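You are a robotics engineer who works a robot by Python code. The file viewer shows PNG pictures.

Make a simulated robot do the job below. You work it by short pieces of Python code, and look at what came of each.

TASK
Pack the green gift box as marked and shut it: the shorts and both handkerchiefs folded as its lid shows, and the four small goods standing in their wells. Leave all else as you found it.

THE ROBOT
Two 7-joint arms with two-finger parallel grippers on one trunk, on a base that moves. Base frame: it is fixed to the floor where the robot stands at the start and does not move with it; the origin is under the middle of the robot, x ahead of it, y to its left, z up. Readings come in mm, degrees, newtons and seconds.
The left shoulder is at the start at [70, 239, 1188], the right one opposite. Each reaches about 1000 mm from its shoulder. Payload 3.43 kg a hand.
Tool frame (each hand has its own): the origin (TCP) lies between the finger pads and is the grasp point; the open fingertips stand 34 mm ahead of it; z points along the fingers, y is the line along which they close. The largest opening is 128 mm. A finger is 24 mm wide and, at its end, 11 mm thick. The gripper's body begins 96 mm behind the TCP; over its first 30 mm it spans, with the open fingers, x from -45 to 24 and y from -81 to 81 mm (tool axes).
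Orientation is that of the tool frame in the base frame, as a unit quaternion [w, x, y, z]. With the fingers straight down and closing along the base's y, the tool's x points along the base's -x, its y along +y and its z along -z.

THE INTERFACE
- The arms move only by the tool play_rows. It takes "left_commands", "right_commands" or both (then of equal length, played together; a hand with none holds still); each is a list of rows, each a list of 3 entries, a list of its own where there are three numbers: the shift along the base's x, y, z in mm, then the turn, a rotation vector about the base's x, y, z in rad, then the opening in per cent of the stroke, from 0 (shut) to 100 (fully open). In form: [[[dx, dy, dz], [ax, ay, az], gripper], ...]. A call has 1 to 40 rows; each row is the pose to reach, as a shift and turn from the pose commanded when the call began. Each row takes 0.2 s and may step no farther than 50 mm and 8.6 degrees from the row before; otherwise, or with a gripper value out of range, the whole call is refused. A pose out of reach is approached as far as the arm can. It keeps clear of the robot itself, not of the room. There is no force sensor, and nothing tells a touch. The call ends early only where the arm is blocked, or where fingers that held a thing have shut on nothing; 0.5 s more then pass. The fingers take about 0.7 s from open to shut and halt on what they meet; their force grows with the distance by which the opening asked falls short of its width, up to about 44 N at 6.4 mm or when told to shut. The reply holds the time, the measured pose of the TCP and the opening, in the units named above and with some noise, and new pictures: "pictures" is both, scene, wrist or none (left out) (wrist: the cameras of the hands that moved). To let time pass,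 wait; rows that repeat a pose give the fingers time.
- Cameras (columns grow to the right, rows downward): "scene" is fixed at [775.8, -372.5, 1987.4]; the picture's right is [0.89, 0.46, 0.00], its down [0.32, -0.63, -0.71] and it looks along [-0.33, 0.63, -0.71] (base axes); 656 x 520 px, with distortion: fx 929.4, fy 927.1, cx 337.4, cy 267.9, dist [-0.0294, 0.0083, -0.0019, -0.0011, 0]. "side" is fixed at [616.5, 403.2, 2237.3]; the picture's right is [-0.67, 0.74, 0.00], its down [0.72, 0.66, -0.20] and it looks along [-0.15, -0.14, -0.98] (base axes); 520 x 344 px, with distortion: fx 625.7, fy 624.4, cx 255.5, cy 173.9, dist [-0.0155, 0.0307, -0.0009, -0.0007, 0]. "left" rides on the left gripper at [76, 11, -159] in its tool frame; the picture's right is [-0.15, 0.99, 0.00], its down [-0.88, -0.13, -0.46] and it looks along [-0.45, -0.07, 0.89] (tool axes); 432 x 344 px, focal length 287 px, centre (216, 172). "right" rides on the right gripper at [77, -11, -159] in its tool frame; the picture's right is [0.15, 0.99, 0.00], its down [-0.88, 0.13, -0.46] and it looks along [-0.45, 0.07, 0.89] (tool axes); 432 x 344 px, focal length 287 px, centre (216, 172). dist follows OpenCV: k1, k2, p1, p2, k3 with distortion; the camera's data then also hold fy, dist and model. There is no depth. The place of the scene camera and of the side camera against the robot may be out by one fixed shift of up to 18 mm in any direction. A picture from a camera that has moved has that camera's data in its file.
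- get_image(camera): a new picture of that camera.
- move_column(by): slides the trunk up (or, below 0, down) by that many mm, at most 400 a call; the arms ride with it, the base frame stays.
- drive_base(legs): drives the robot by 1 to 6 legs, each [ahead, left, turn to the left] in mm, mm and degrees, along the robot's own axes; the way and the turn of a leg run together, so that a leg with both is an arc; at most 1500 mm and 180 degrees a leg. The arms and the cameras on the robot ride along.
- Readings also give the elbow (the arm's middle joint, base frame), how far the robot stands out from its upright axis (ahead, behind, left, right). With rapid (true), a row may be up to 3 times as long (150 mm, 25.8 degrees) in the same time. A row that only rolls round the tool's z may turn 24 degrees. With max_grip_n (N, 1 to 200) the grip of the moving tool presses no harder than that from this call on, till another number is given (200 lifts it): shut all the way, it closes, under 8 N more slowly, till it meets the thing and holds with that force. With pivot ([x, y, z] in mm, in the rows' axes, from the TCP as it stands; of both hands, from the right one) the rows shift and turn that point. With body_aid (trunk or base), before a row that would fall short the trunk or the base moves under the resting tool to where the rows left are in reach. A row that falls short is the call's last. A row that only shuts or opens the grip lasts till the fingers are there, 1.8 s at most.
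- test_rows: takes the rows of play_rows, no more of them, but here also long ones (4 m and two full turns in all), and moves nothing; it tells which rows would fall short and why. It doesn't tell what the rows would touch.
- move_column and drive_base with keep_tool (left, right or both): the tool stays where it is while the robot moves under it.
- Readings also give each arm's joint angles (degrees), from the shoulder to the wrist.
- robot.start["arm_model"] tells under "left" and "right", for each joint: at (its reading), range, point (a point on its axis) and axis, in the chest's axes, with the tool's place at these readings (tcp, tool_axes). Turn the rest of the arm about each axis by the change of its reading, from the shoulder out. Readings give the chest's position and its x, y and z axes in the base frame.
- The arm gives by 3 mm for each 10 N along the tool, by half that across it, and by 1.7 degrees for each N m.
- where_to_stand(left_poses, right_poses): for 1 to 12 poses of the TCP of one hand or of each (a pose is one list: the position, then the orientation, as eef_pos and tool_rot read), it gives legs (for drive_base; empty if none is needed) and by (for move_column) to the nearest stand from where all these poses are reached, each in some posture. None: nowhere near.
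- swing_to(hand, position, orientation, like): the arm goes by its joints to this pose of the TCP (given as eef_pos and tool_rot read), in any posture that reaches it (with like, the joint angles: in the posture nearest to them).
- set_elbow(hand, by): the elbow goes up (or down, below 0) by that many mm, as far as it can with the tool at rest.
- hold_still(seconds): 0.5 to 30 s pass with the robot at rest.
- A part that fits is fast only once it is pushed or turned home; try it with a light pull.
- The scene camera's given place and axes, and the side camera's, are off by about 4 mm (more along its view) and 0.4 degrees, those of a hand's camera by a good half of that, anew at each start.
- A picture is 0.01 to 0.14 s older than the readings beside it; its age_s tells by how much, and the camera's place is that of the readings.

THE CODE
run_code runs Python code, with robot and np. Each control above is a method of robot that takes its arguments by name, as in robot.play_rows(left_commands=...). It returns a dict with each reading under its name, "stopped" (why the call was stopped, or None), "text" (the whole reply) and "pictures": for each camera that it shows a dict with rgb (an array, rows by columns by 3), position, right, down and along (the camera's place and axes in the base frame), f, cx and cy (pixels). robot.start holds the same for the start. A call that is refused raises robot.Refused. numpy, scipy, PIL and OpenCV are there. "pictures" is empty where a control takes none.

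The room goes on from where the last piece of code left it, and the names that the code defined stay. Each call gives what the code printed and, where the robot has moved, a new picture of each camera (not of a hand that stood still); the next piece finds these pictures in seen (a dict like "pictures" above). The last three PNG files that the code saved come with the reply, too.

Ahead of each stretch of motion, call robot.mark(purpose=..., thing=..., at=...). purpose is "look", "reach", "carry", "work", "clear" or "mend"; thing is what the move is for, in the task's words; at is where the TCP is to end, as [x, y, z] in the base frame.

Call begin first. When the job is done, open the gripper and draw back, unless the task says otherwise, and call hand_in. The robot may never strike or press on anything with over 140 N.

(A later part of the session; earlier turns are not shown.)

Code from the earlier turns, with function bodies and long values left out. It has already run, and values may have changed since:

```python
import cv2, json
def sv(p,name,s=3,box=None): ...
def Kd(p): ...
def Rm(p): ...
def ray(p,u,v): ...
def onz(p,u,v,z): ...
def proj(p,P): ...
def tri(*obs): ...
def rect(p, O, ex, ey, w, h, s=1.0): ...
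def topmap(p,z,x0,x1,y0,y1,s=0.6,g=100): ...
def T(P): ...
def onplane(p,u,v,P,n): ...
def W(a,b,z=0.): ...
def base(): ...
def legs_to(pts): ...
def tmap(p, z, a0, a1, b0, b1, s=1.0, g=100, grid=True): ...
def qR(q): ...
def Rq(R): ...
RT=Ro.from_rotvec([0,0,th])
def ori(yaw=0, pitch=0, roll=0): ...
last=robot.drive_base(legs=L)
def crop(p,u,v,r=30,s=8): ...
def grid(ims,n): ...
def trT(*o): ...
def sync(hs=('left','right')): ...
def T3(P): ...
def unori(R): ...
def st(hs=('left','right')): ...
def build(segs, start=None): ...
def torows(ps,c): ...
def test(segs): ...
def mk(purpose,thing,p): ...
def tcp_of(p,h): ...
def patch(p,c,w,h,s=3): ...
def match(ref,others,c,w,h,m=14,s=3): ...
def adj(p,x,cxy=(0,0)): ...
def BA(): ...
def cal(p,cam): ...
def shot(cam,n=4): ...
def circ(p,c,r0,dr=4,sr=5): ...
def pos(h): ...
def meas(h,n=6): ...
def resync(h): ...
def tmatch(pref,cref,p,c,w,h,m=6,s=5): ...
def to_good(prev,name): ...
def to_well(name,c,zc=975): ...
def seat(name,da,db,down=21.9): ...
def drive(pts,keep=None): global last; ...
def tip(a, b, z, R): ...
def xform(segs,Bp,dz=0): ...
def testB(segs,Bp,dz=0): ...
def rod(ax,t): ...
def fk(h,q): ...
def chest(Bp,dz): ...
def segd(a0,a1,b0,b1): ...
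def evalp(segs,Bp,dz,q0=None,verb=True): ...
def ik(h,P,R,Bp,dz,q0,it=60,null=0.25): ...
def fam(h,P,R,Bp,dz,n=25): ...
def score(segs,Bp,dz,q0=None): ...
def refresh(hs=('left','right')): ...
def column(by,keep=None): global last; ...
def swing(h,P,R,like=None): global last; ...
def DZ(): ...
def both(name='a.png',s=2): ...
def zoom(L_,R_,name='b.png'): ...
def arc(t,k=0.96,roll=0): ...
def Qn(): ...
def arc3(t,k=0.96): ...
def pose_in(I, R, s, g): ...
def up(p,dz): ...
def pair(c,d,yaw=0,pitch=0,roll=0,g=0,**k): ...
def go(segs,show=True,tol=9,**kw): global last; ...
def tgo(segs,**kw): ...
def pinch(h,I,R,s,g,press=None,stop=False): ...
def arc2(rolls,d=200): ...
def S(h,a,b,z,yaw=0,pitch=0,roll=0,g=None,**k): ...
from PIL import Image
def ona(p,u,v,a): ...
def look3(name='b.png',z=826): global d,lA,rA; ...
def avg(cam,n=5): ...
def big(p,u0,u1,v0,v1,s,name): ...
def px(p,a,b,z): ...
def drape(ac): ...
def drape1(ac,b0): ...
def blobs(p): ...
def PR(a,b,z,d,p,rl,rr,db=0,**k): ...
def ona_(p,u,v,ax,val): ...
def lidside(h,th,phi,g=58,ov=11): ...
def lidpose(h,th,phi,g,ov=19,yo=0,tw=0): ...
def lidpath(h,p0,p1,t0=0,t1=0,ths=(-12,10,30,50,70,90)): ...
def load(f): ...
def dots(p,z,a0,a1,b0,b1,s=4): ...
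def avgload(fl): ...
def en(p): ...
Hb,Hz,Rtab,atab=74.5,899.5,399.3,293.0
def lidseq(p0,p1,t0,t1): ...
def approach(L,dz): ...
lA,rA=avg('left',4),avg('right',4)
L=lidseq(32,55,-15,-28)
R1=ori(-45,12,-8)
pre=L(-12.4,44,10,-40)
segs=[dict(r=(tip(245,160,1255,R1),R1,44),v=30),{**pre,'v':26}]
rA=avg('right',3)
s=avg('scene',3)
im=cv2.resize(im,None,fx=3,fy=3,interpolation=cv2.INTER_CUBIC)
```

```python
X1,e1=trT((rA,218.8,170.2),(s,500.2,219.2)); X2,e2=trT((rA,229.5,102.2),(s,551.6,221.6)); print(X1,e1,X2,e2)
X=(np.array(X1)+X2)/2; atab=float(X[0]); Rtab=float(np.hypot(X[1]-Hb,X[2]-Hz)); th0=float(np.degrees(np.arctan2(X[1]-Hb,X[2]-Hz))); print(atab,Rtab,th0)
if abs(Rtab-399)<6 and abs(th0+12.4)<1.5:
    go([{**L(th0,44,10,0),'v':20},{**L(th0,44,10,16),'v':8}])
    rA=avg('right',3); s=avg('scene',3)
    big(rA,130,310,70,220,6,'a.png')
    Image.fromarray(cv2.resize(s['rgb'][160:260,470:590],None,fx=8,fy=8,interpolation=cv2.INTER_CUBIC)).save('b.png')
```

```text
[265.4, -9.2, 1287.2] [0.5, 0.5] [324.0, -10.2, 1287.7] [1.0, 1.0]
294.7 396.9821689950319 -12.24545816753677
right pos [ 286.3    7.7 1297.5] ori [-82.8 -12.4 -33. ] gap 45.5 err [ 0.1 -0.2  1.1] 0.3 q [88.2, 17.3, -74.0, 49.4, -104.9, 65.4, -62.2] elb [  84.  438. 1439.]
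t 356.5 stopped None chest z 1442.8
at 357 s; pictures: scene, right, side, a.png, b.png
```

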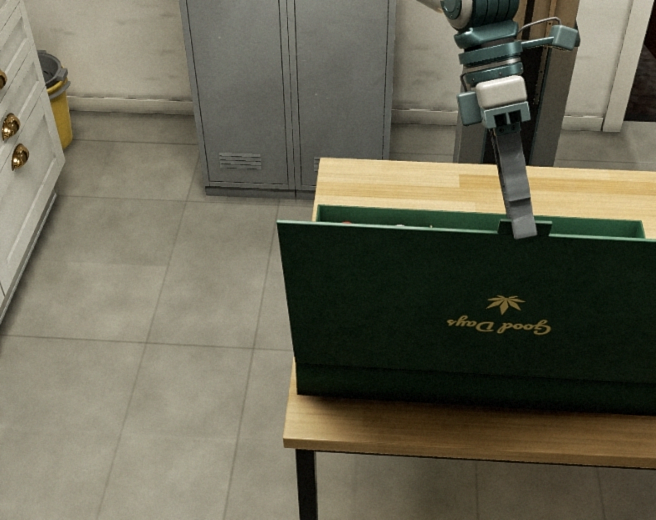

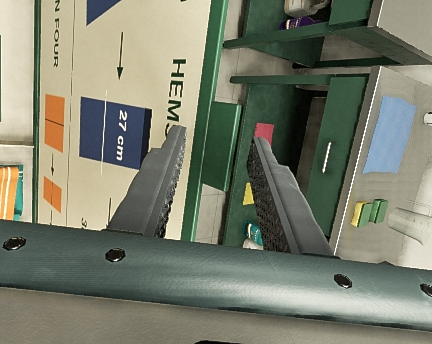

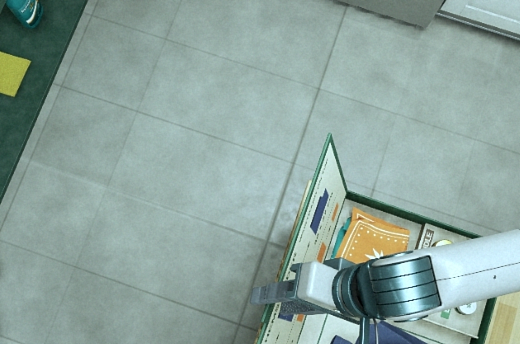

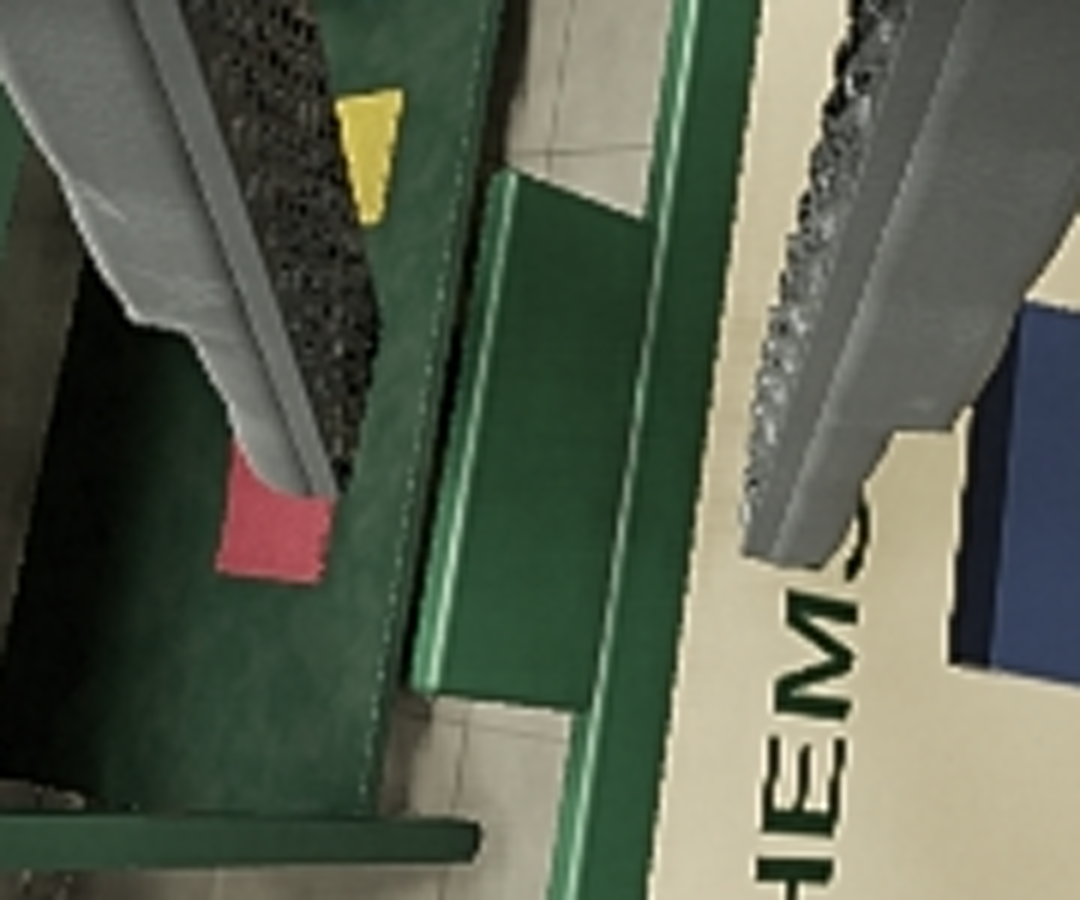

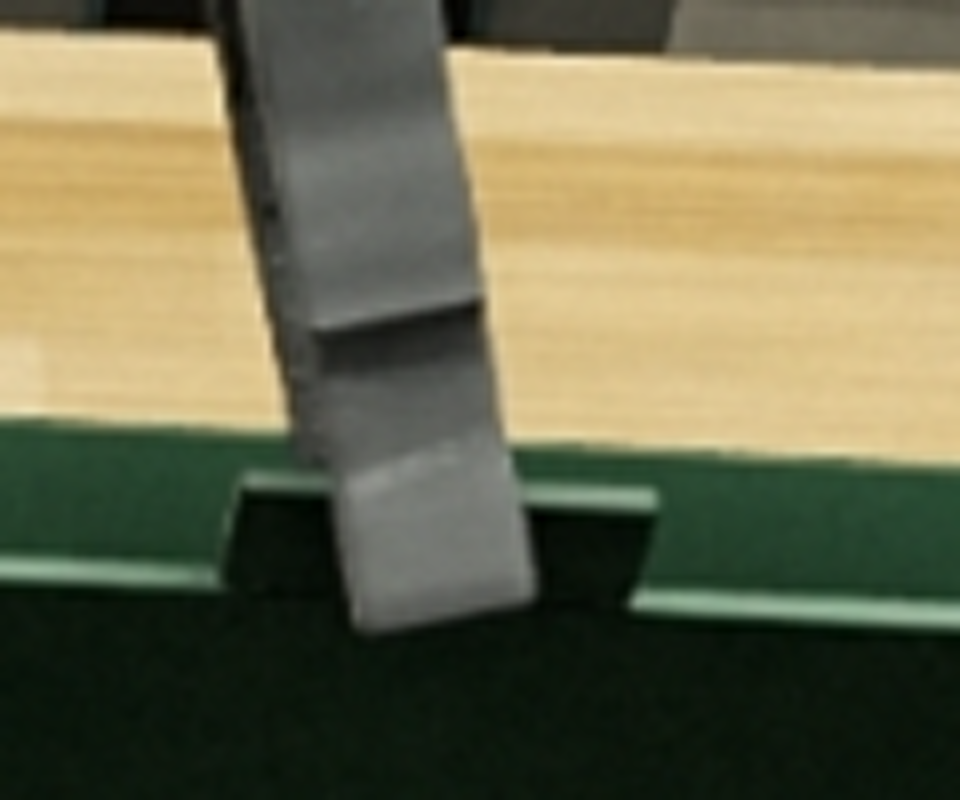

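```python
import inspect
print(th0, Hb, Hz, Rtab, atab)
st()
print(L(th0,44,10,16))
print(L(0,26,0,16))
print(L(90,26,0,16))
```

```text
-12.24545816753677 74.5 899.5 396.9821689950319 294.7
left pos [ 760.   439.5 1265.8] ori [ 0.1  0.1 52.2] gap 89.9 err [-0.1  1.1  0.7] 0.1 q [35.7, 74.4, -29.2, 109.9, -53.6, 75.9, -153.7] elb [1070.  755. 1353.]
right pos [ 286.3    7.7 1297.5] ori [-82.8 -12.4 -33. ] gap 45.5 err [ 0.1 -0.2  1.1] 0.3 q [88.2, 17.3, -74.0, 49.4, -104.9, 65.4, -62.2] elb [  84.  438. 1439.]
t 356.5 stopped None chest z 1442.8
{'r': (array([ 286.19424571,    7.8600662 , 1296.42008851]), Rotation.from_matrix(array([[ 0.8379743 ,  0.32714293,  0.43677978],
                            [ 0.49953594, -0.78206035, -0.37261971],
                            [ 0.21968825,  0.53043294, -0.81876613]])), 44)}
{'r': (array([ 285.32719439,   84.12952293, 1310.10529805]), Rotation.from_matrix(array([[ 0.82140545,  0.31694349,  0.47417286],
                            [ 0.52000536, -0.7576778 , -0.39435869],
                            [ 0.23428083,  0.57050081, -0.78717299]])), 26)}
{'r': (array([279.16957223, 483.2416899 , 907.54166677]), Rotation.from_matrix(array([[ 0.66614544,  0.22134661,  0.71221902],
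                            [ 0.69551398, -0.52914611, -0.48607067],
                            [ 0.26927783,  0.81915204, -0.50643793]])), 26)}
at 357 s; pictures: none, as the robot has not moved
```

```python
sc=shot('scene',3); sd=shot('side',3)
sv(sc['rgb'],'a.png',2); sv(sd['rgb'],'b.png',2); both('c.png')
```

```text
at 357 s; pictures: a.png, b.png, c.png
```

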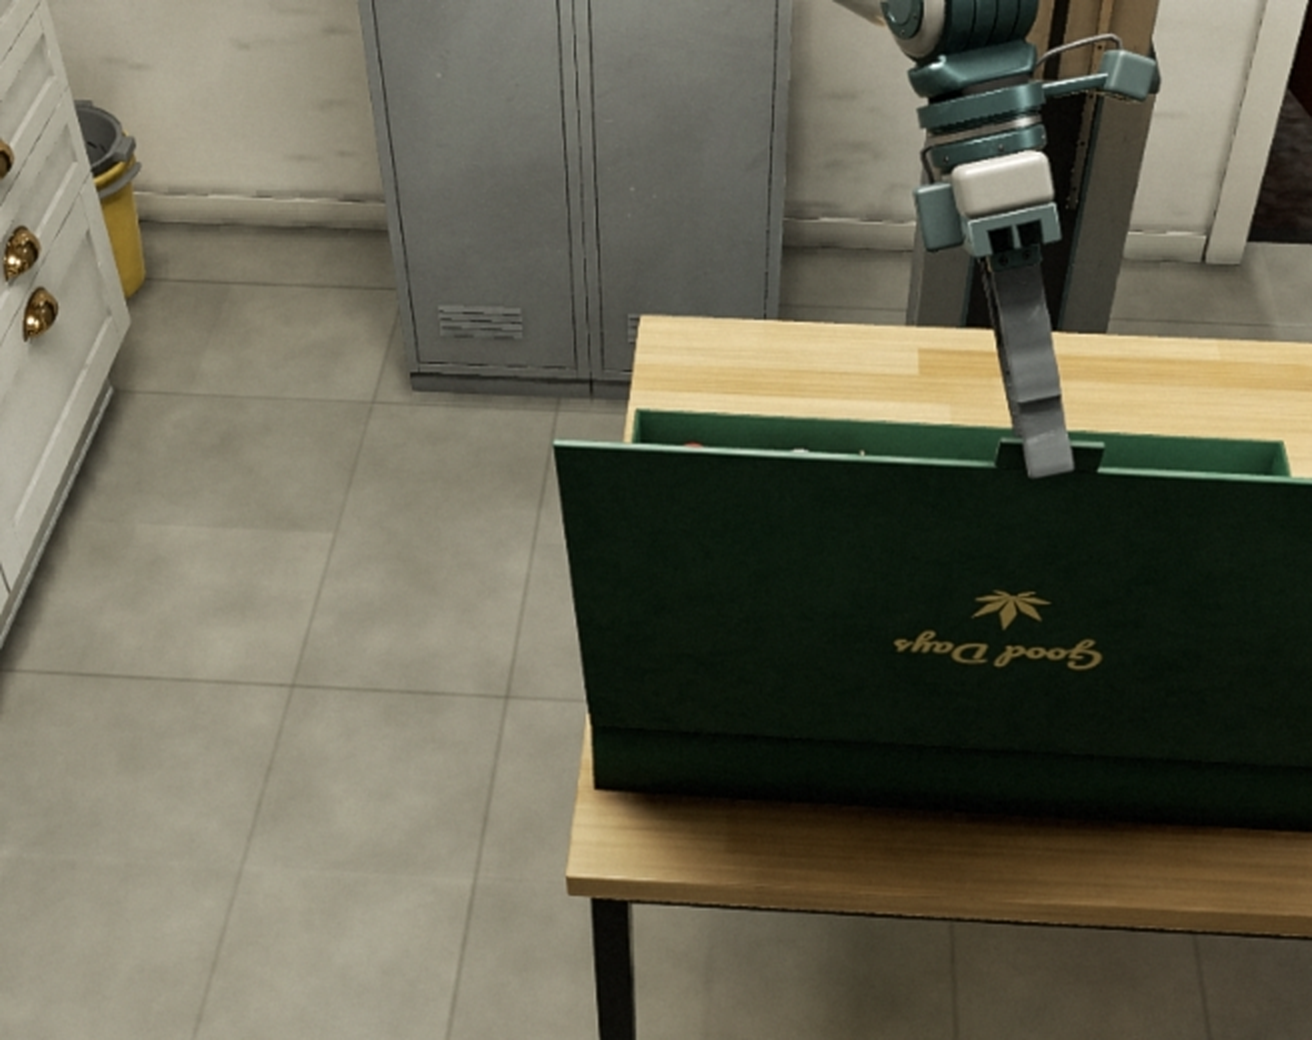

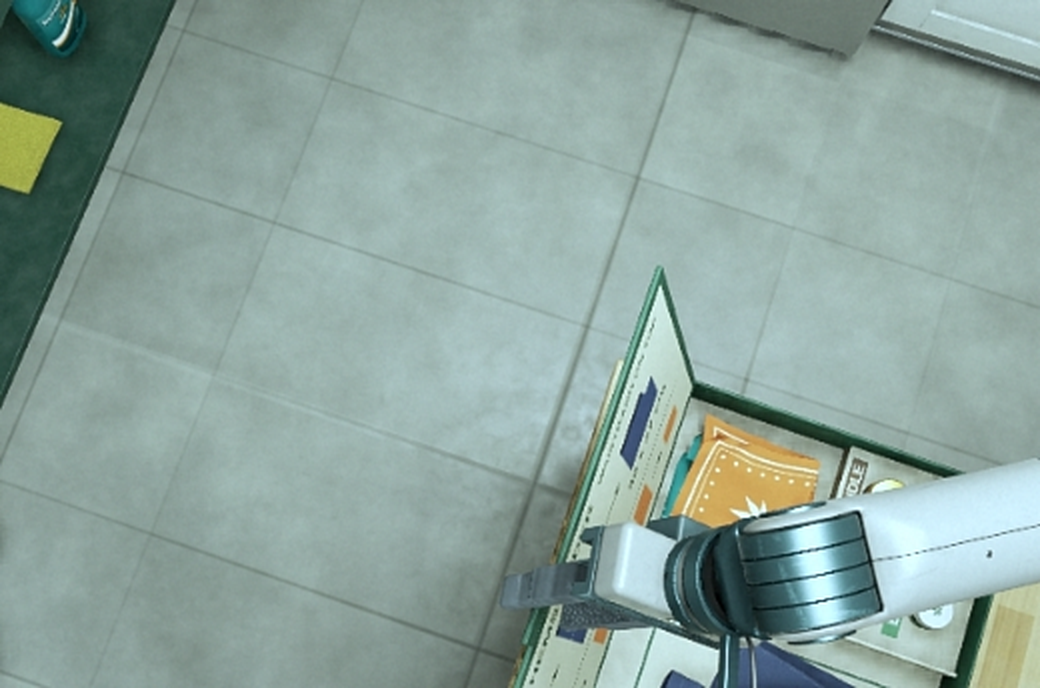

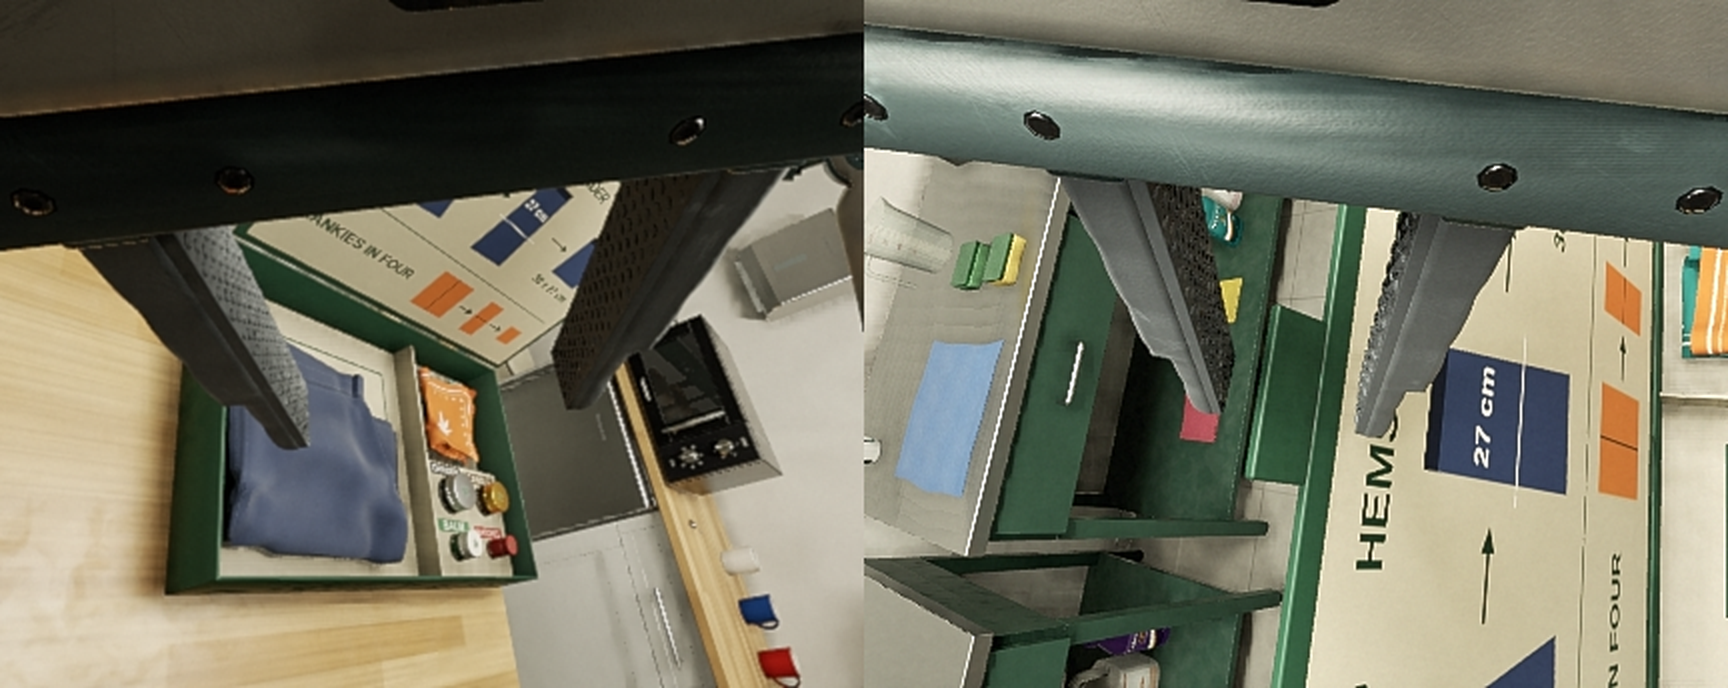

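```python
segs=[L(-11,42,9,n=1),L(-9,38,7,n=1),L(-7,34,6,n=1),L(-5,31,5,n=1),L(-2.5,28,4,n=1),L(0,26,3,n=1),L(3,26,2,n=1),L(6,26,1,n=1)]
segs+=[L(t,26,0,n=1) for t in (9,13,17,21,25,29,33,37,40,42)]
mk('work','lid of the green gift box',L(42,26,0)['r'][0])
tgo(segs)
sc=shot('scene',2); sd=shot('side',2)
sv(sc['rgb'],'a.png',2); sv(sd['rgb'],'b.png',2); both('c.png')
```

```text
18 rows: every row is in reach
right pos [ 282.1  351.1 1207.4] ori [-75.6 -15.4 -46.3] gap 24.8 err [-0.3 -0.1  1.7] 0.2 q [67.2, 51.2, -77.5, 136.4, -144.3, 68.8, -9.4] elb [-132.  583. 1336.]
t 361.3 stopped None chest z 1443.0
at 361 s; pictures: scene, right, side, a.png, b.png, c.png
```

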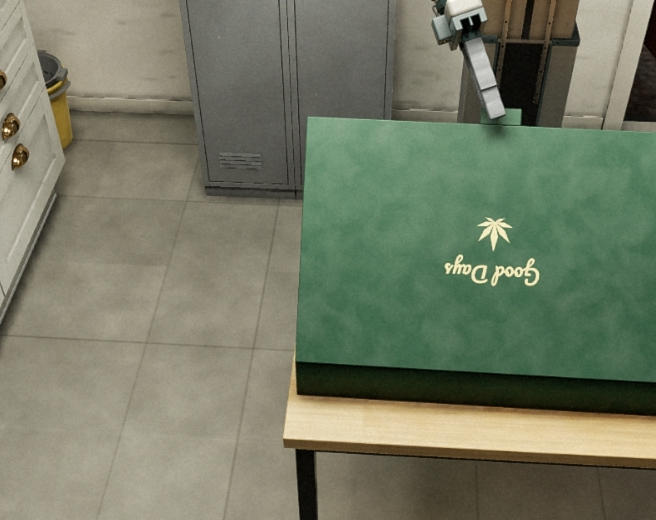

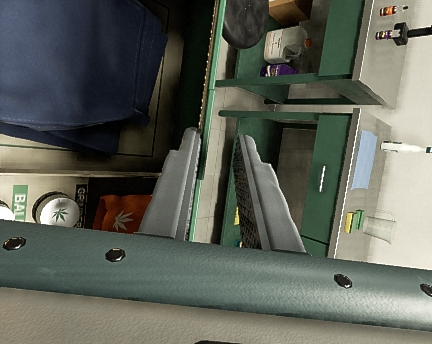

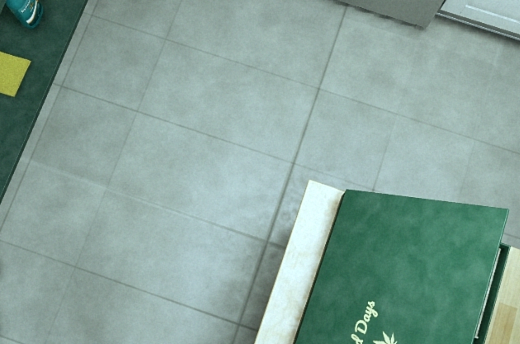

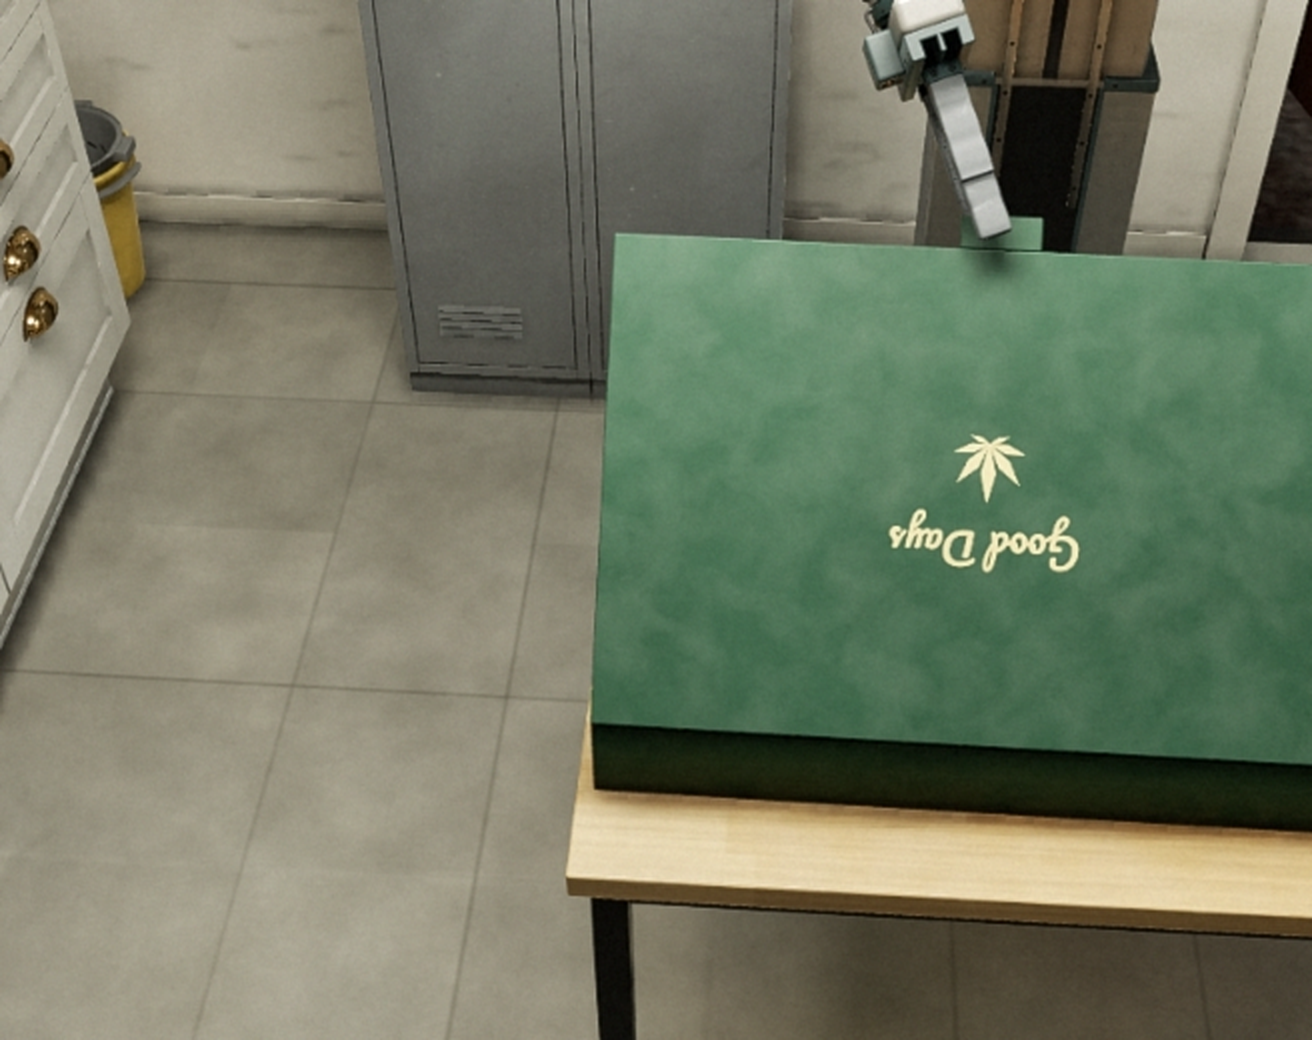

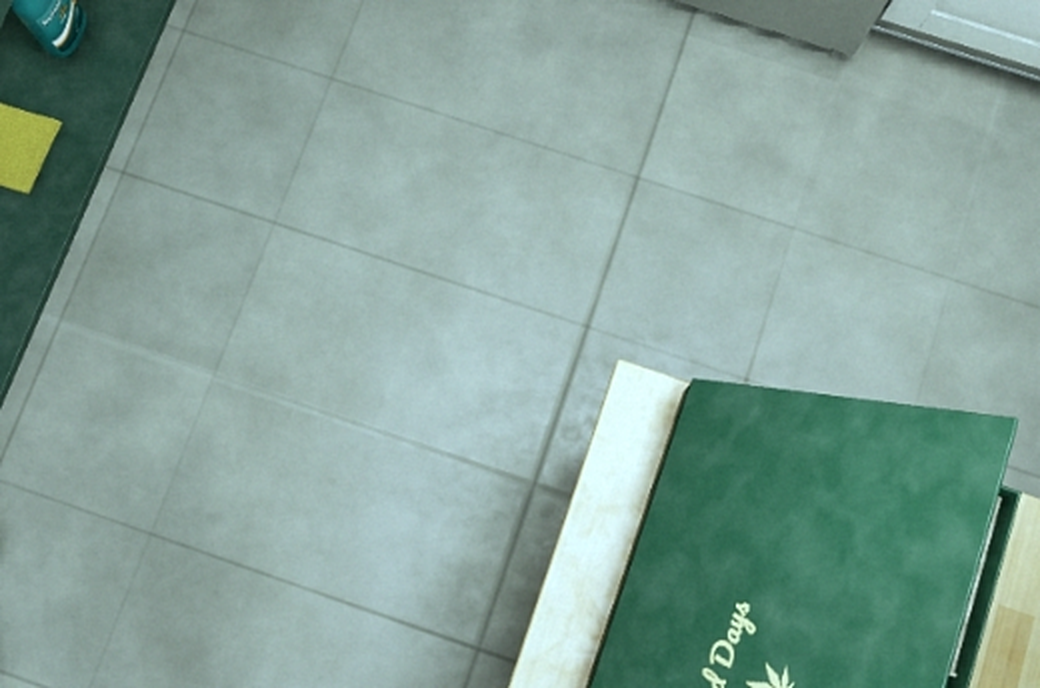

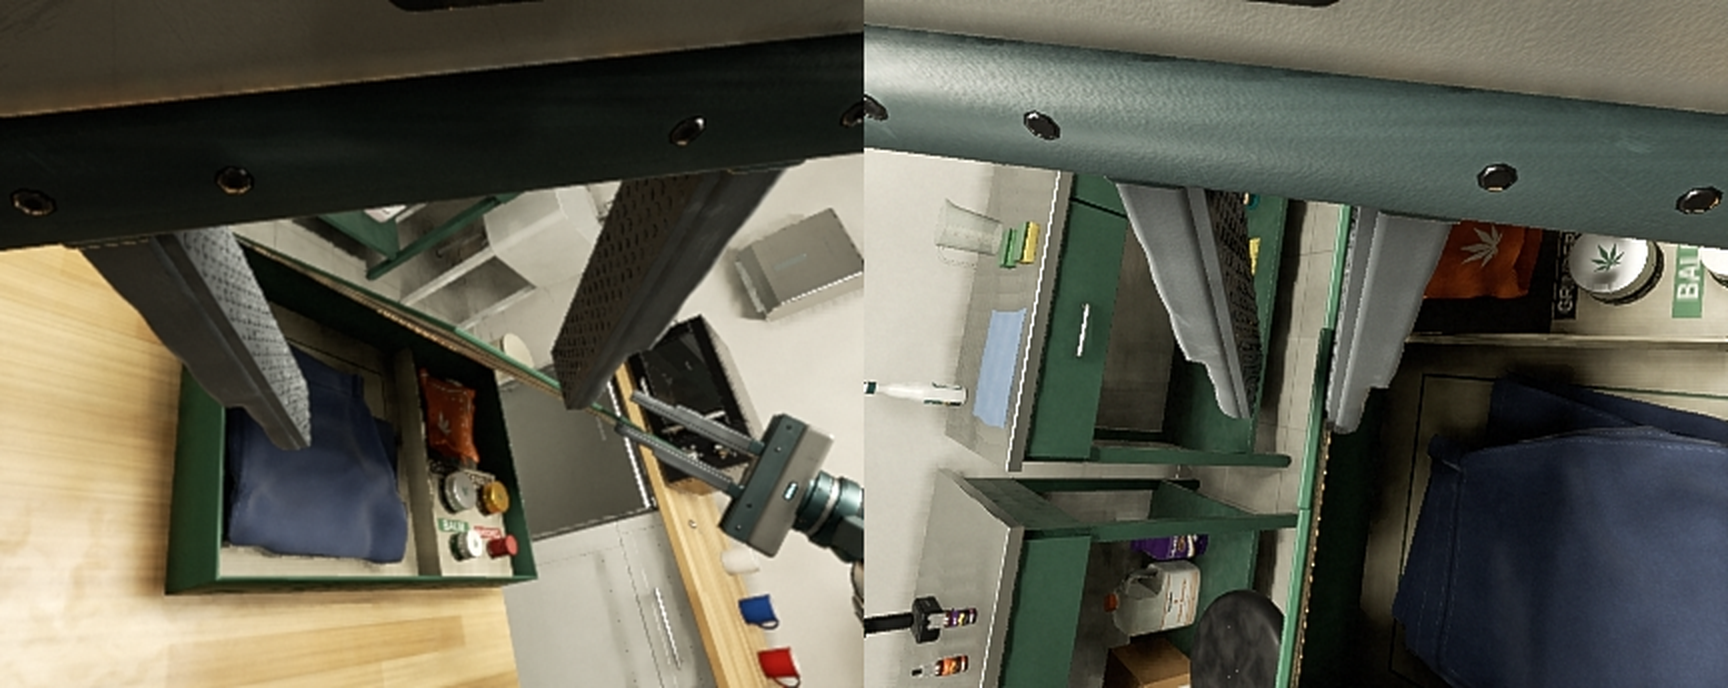

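```python
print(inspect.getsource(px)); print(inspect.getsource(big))
sc=shot('scene',8); lf=shot('left',6); rt=shot('right',6)
import cv2
def lidpt(th,a,r): 
    t=np.radians(th); return (a,Hb+r*np.sin(t),Hz+r*np.cos(t))
for th in (43,43.6,44.2):
    print(th,'scene tabtip',np.round(px(sc,*lidpt(th,atab-29,Rtab)),1),np.round(px(sc,*lidpt(th,atab+29,Rtab)),1),'left',np.round(px(lf,*lidpt(th,atab+29,Rtab)),1),'right',np.round(px(rt,*lidpt(th,atab-29,Rtab)),1),np.round(px(rt,*lidpt(th,atab+29,Rtab)),1))
big(sc,460,540,80,140,12,'a.png'); big(lf,90,170,110,170,12,'b.png'); big(rt,160,260,80,200,8,'c.png')
```

```text
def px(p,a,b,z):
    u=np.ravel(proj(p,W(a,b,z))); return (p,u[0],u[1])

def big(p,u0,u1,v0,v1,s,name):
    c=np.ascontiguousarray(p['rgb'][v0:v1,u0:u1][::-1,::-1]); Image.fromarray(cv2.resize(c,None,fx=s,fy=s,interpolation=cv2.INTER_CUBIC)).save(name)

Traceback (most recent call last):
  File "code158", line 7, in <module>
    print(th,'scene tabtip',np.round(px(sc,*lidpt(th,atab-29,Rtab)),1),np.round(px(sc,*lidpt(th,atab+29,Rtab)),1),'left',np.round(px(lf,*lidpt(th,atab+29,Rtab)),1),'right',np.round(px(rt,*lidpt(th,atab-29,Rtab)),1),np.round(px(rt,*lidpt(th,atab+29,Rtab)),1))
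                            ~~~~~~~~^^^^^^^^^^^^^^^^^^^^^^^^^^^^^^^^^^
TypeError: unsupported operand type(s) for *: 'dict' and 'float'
at 361 s; pictures: none, as the robot has not moved
```

```python
def ovl(p,u0,u1,v0,v1,s,name,lines,flip=False):
    c=cv2.resize(np.ascontiguousarray(p['rgb'][v0:v1,u0:u1]),None,fx=s,fy=s,interpolation=cv2.INTER_CUBIC)
    for pts,col in lines:
        for q in pts:
            _,u,v=px(p,*q); cv2.circle(c,(int((u-u0+.5)*s),int((v-v0+.5)*s)),3,col,-1)
    Image.fromarray(c[::-1,::-1] if flip else c).save(name)
def fing(h):
    p=T3(last[h+'_eef_pos']);R=RT.inv()*qR(last[h+'_tool_rot']);g=last[h+'_finger_gap']*1.28 if False else last[h+'_finger_gap']
    return [p+R.apply([x,y*g/2,34]) for x in(-12,12) for y in(-1,1)]
th=43.5
tabp=[lidpt(th,atab+da,r) for da in(-29,29) for r in (Rtab,Rtab-26)]
ln=[(tabp,(255,0,0)),(fing('right'),(0,0,255))]
ovl(sc,460,540,80,140,12,'a.png',ln); ovl(lf,90,170,110,170,12,'b.png',ln,True); ovl(rt,160,260,80,200,8,'c.png',ln,True)
print(np.round(fing('right'),1))
for q in fing('right'): print(np.hypot(q[1]-Hb,q[2]-Hz).round(1), np.degrees(np.arctan2(q[1]-Hb,q[2]-Hz)).round(2))
```

```text
[[ 283.3  334.9 1172.9]
 [ 282.9  317.1 1190.2]
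 [ 305.7  340.6 1179.3]
 [ 305.3  322.9 1196.6]]
377.6 43.6
378.6 39.85
386.2 43.57
387.2 39.9
at 361 s; pictures: a.png, b.png, c.png
```

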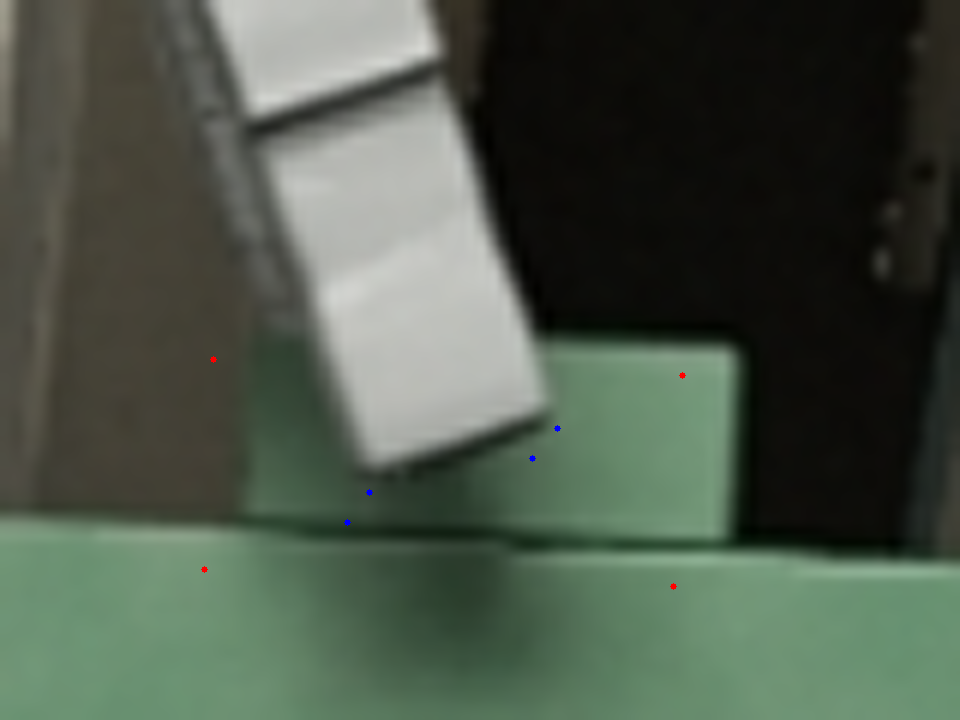

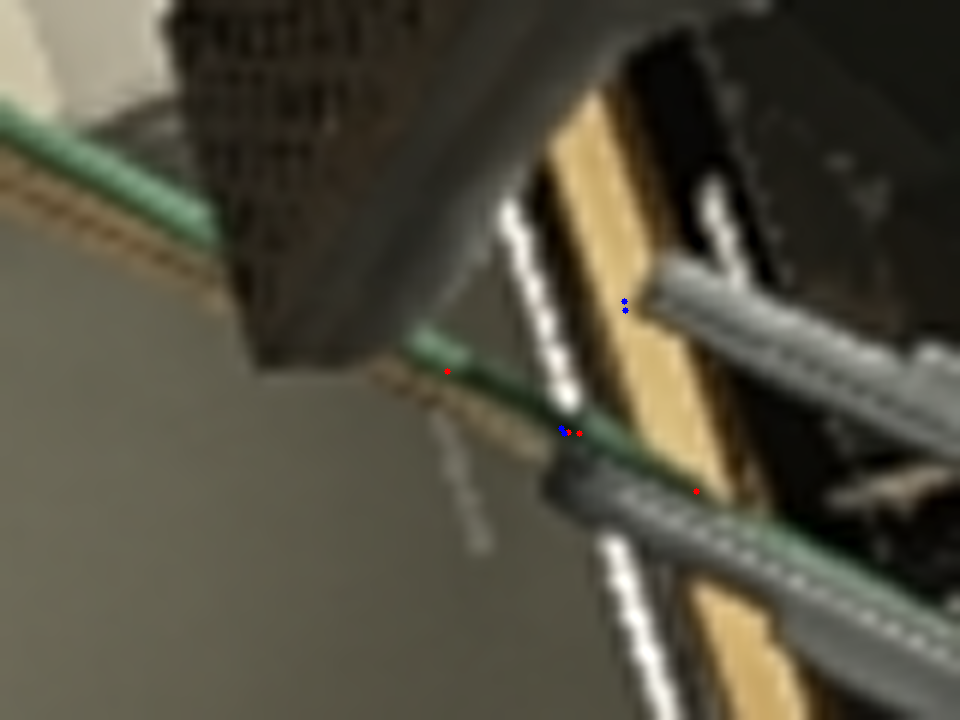

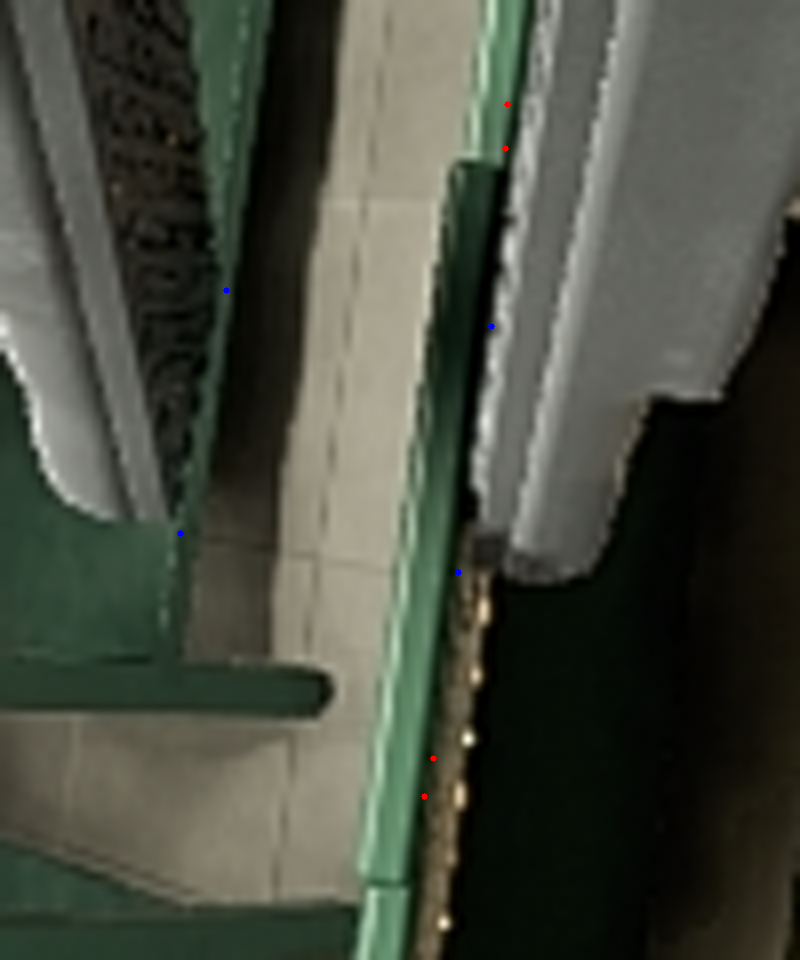

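```python
ths=(44,47,51,55,59,63,67,71,75,78.5,81.5,84,86,87.3,88.2,88.7)
segs=[L(t,26,0,float(np.interp(t,(42,75),(16,18.5))),n=1) for t in ths]
mk('work','lid of the green gift box',segs[-1]['r'][0])
tgo(segs)
sc=shot('scene',4); sd=shot('side',4); lf=shot('left',4); rt=shot('right',4)
sv(sc['rgb'],'a.png',2); both('c.png')
th=90
tabp=[lidpt(th,atab+3+da,r) for da in(-29,29) for r in (Rtab,Rtab-26)]
ln=[(tabp,(255,0,0)),(fing('right'),(0,0,255))]
print(np.round(fing('right'),1), px(lf,*lidpt(90,atab,Rtab))[1:], px(rt,*lidpt(90,atab,Rtab))[1:])
ovl(rt,140,300,60,220,6,'b.png',ln,True)
```

```text
16 rows: every row is in reach
right pos [279.1 480.8 916.8] ori [-68.1 -15.4 -57.9] gap 24.8 err [-0.2 -0.3  1.6] 0.5 q [-21.3, 16.9, -13.4, 118.9, -152.2, 36.4, -92.4] elb [  65.  976. 1048.]
t 365.3 stopped None chest z 1442.8
[[283.7 458.7 886.1]
 [283.4 444.4 906.3]
 [305.1 467.3 892.4]
 [304.9 453.  912.7]] (np.float64(214.47454805768933), np.float64(44.349870972472544)) (np.float64(205.3549061354984), np.float64(142.33756741066438))
at 365 s; pictures: scene, right, side, a.png, c.png, b.png
```

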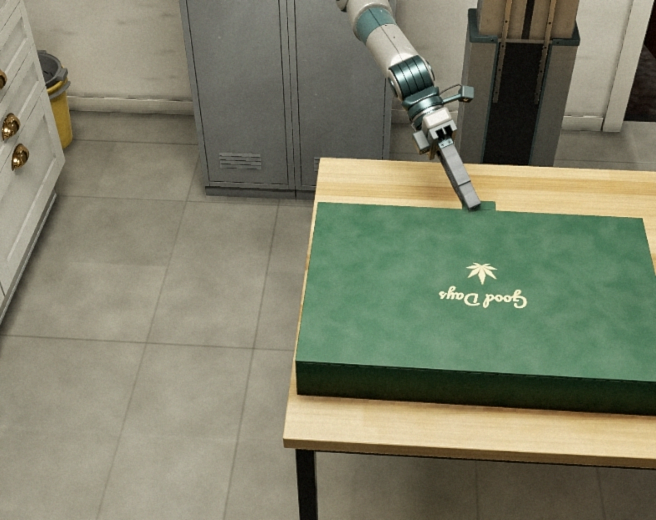

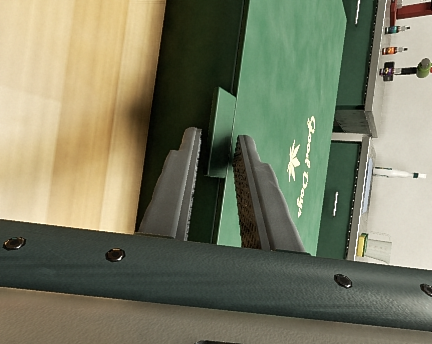

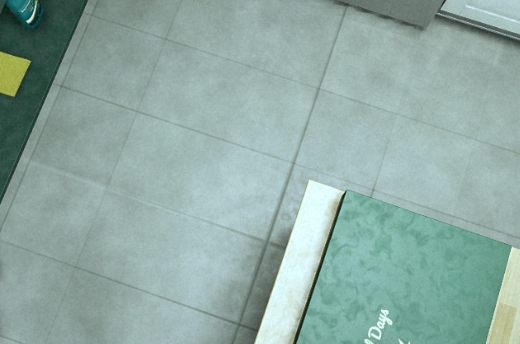

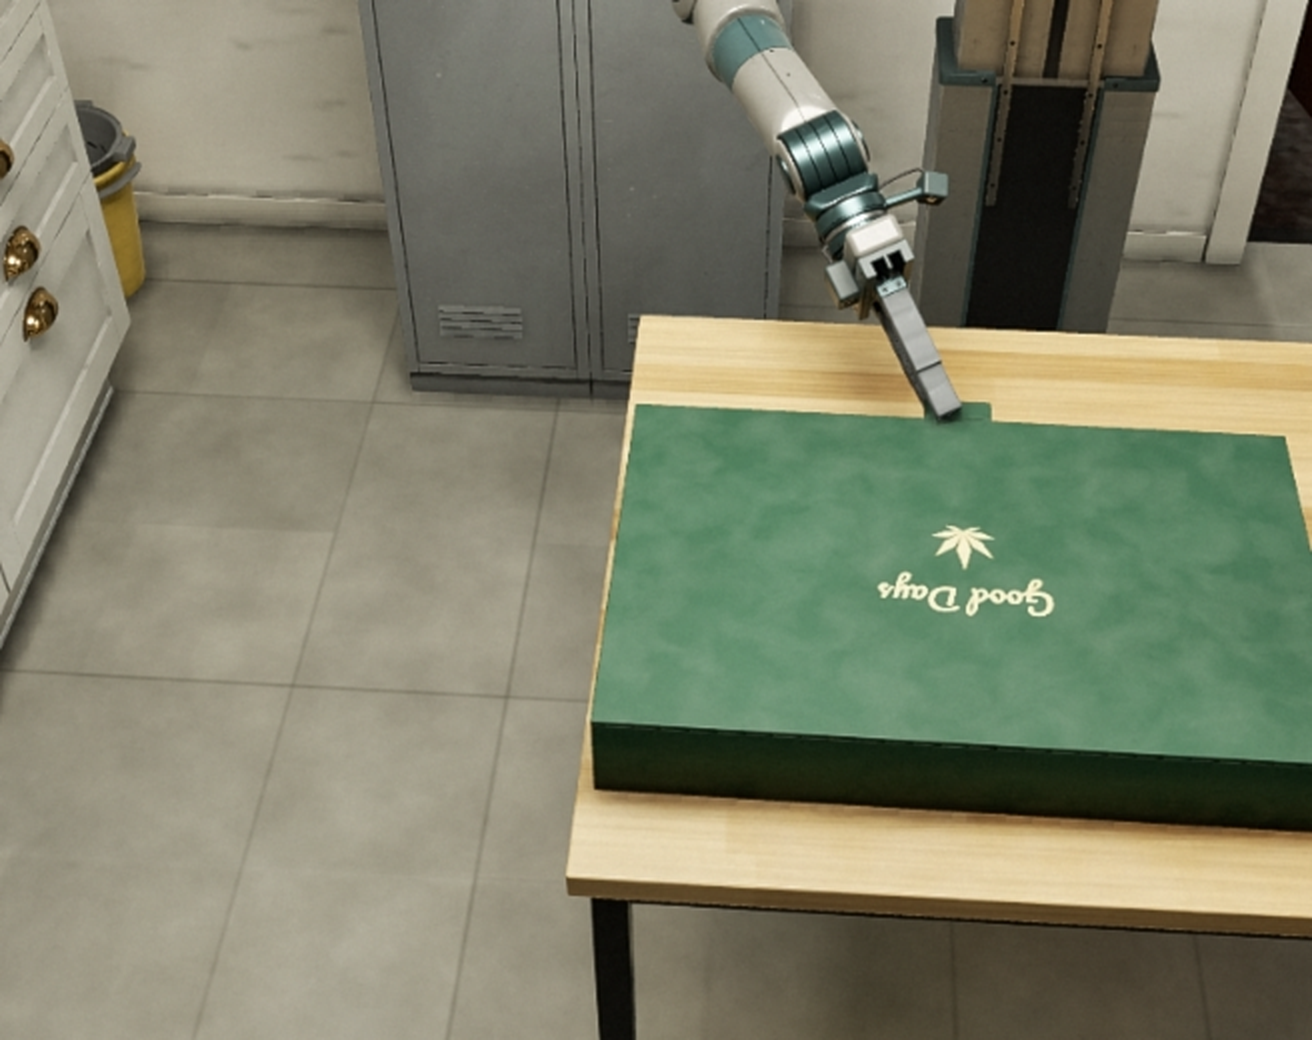

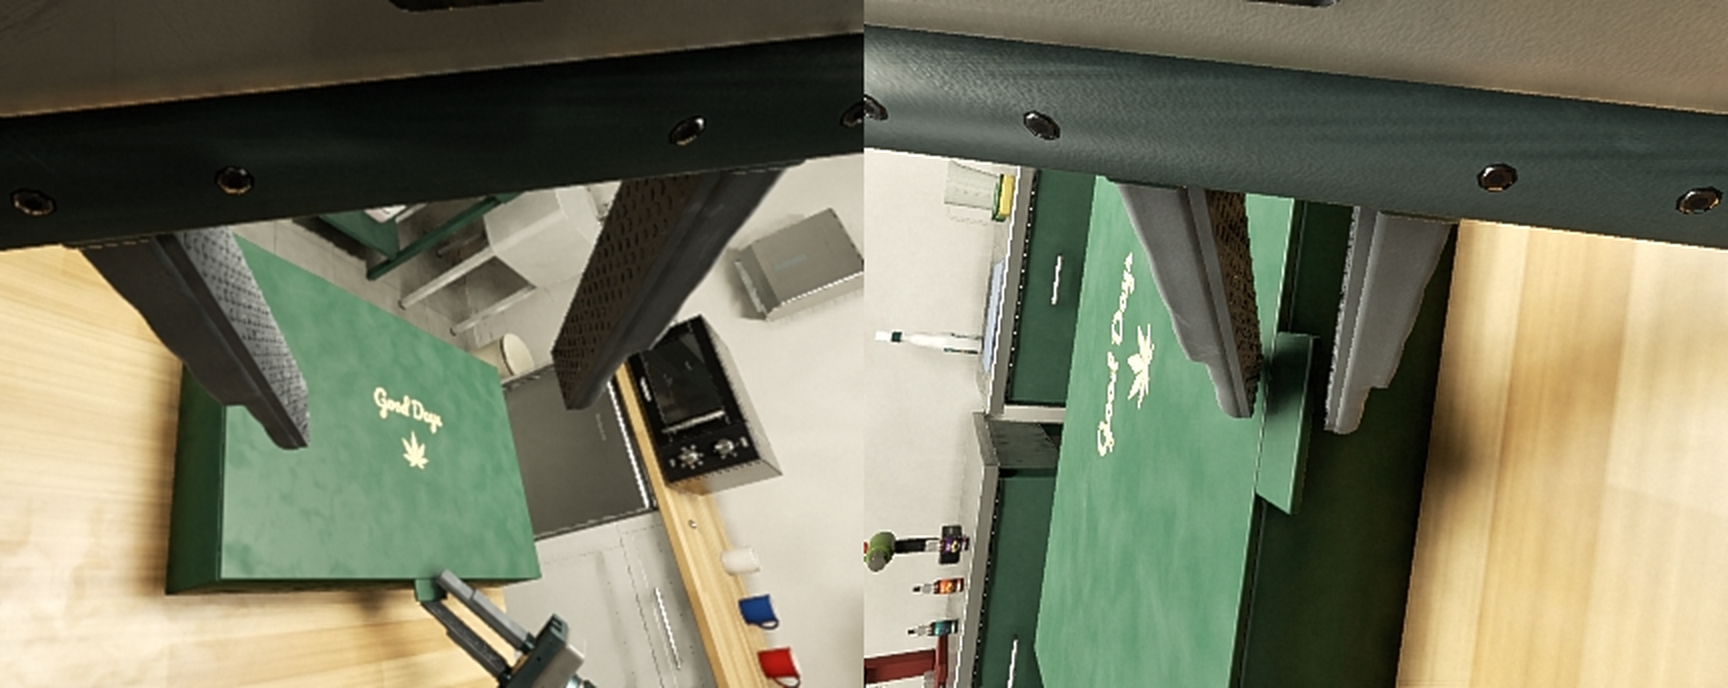

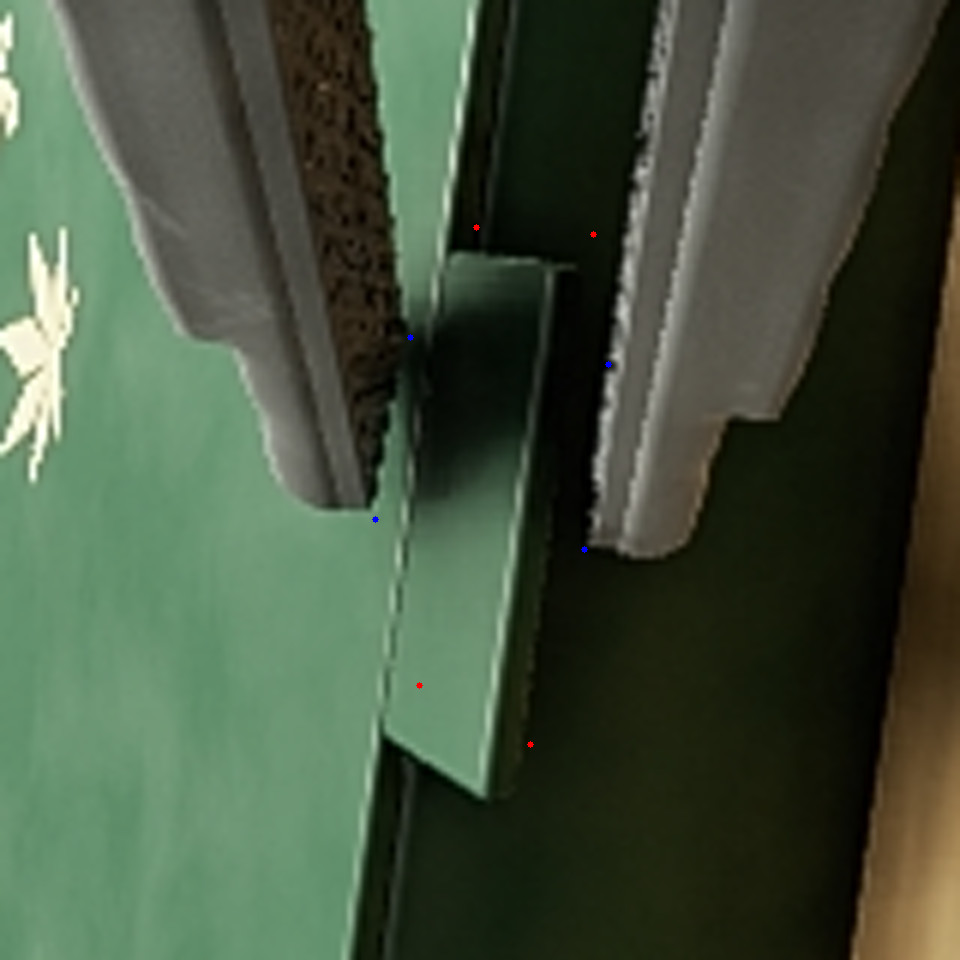

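```python
lf=shot('left',10); rt=shot('right',10)
def bright(p,u0,u1,v0,v1,s,name,gam=0.55):
    c=np.ascontiguousarray(p['rgb'][v0:v1,u0:u1][::-1,::-1]); c=(255*(c/255.)**gam).astype(np.uint8)
    Image.fromarray(cv2.resize(c,None,fx=s,fy=s,interpolation=cv2.INTER_CUBIC)).save(name)
bright(lf,280,370,35,185,7,'a.png'); bright(rt,130,300,0,250,4,'b.png'); bright(lf,150,360,30,80,7,'c.png')
```

```text
at 365 s; pictures: a.png, b.png, c.png
```

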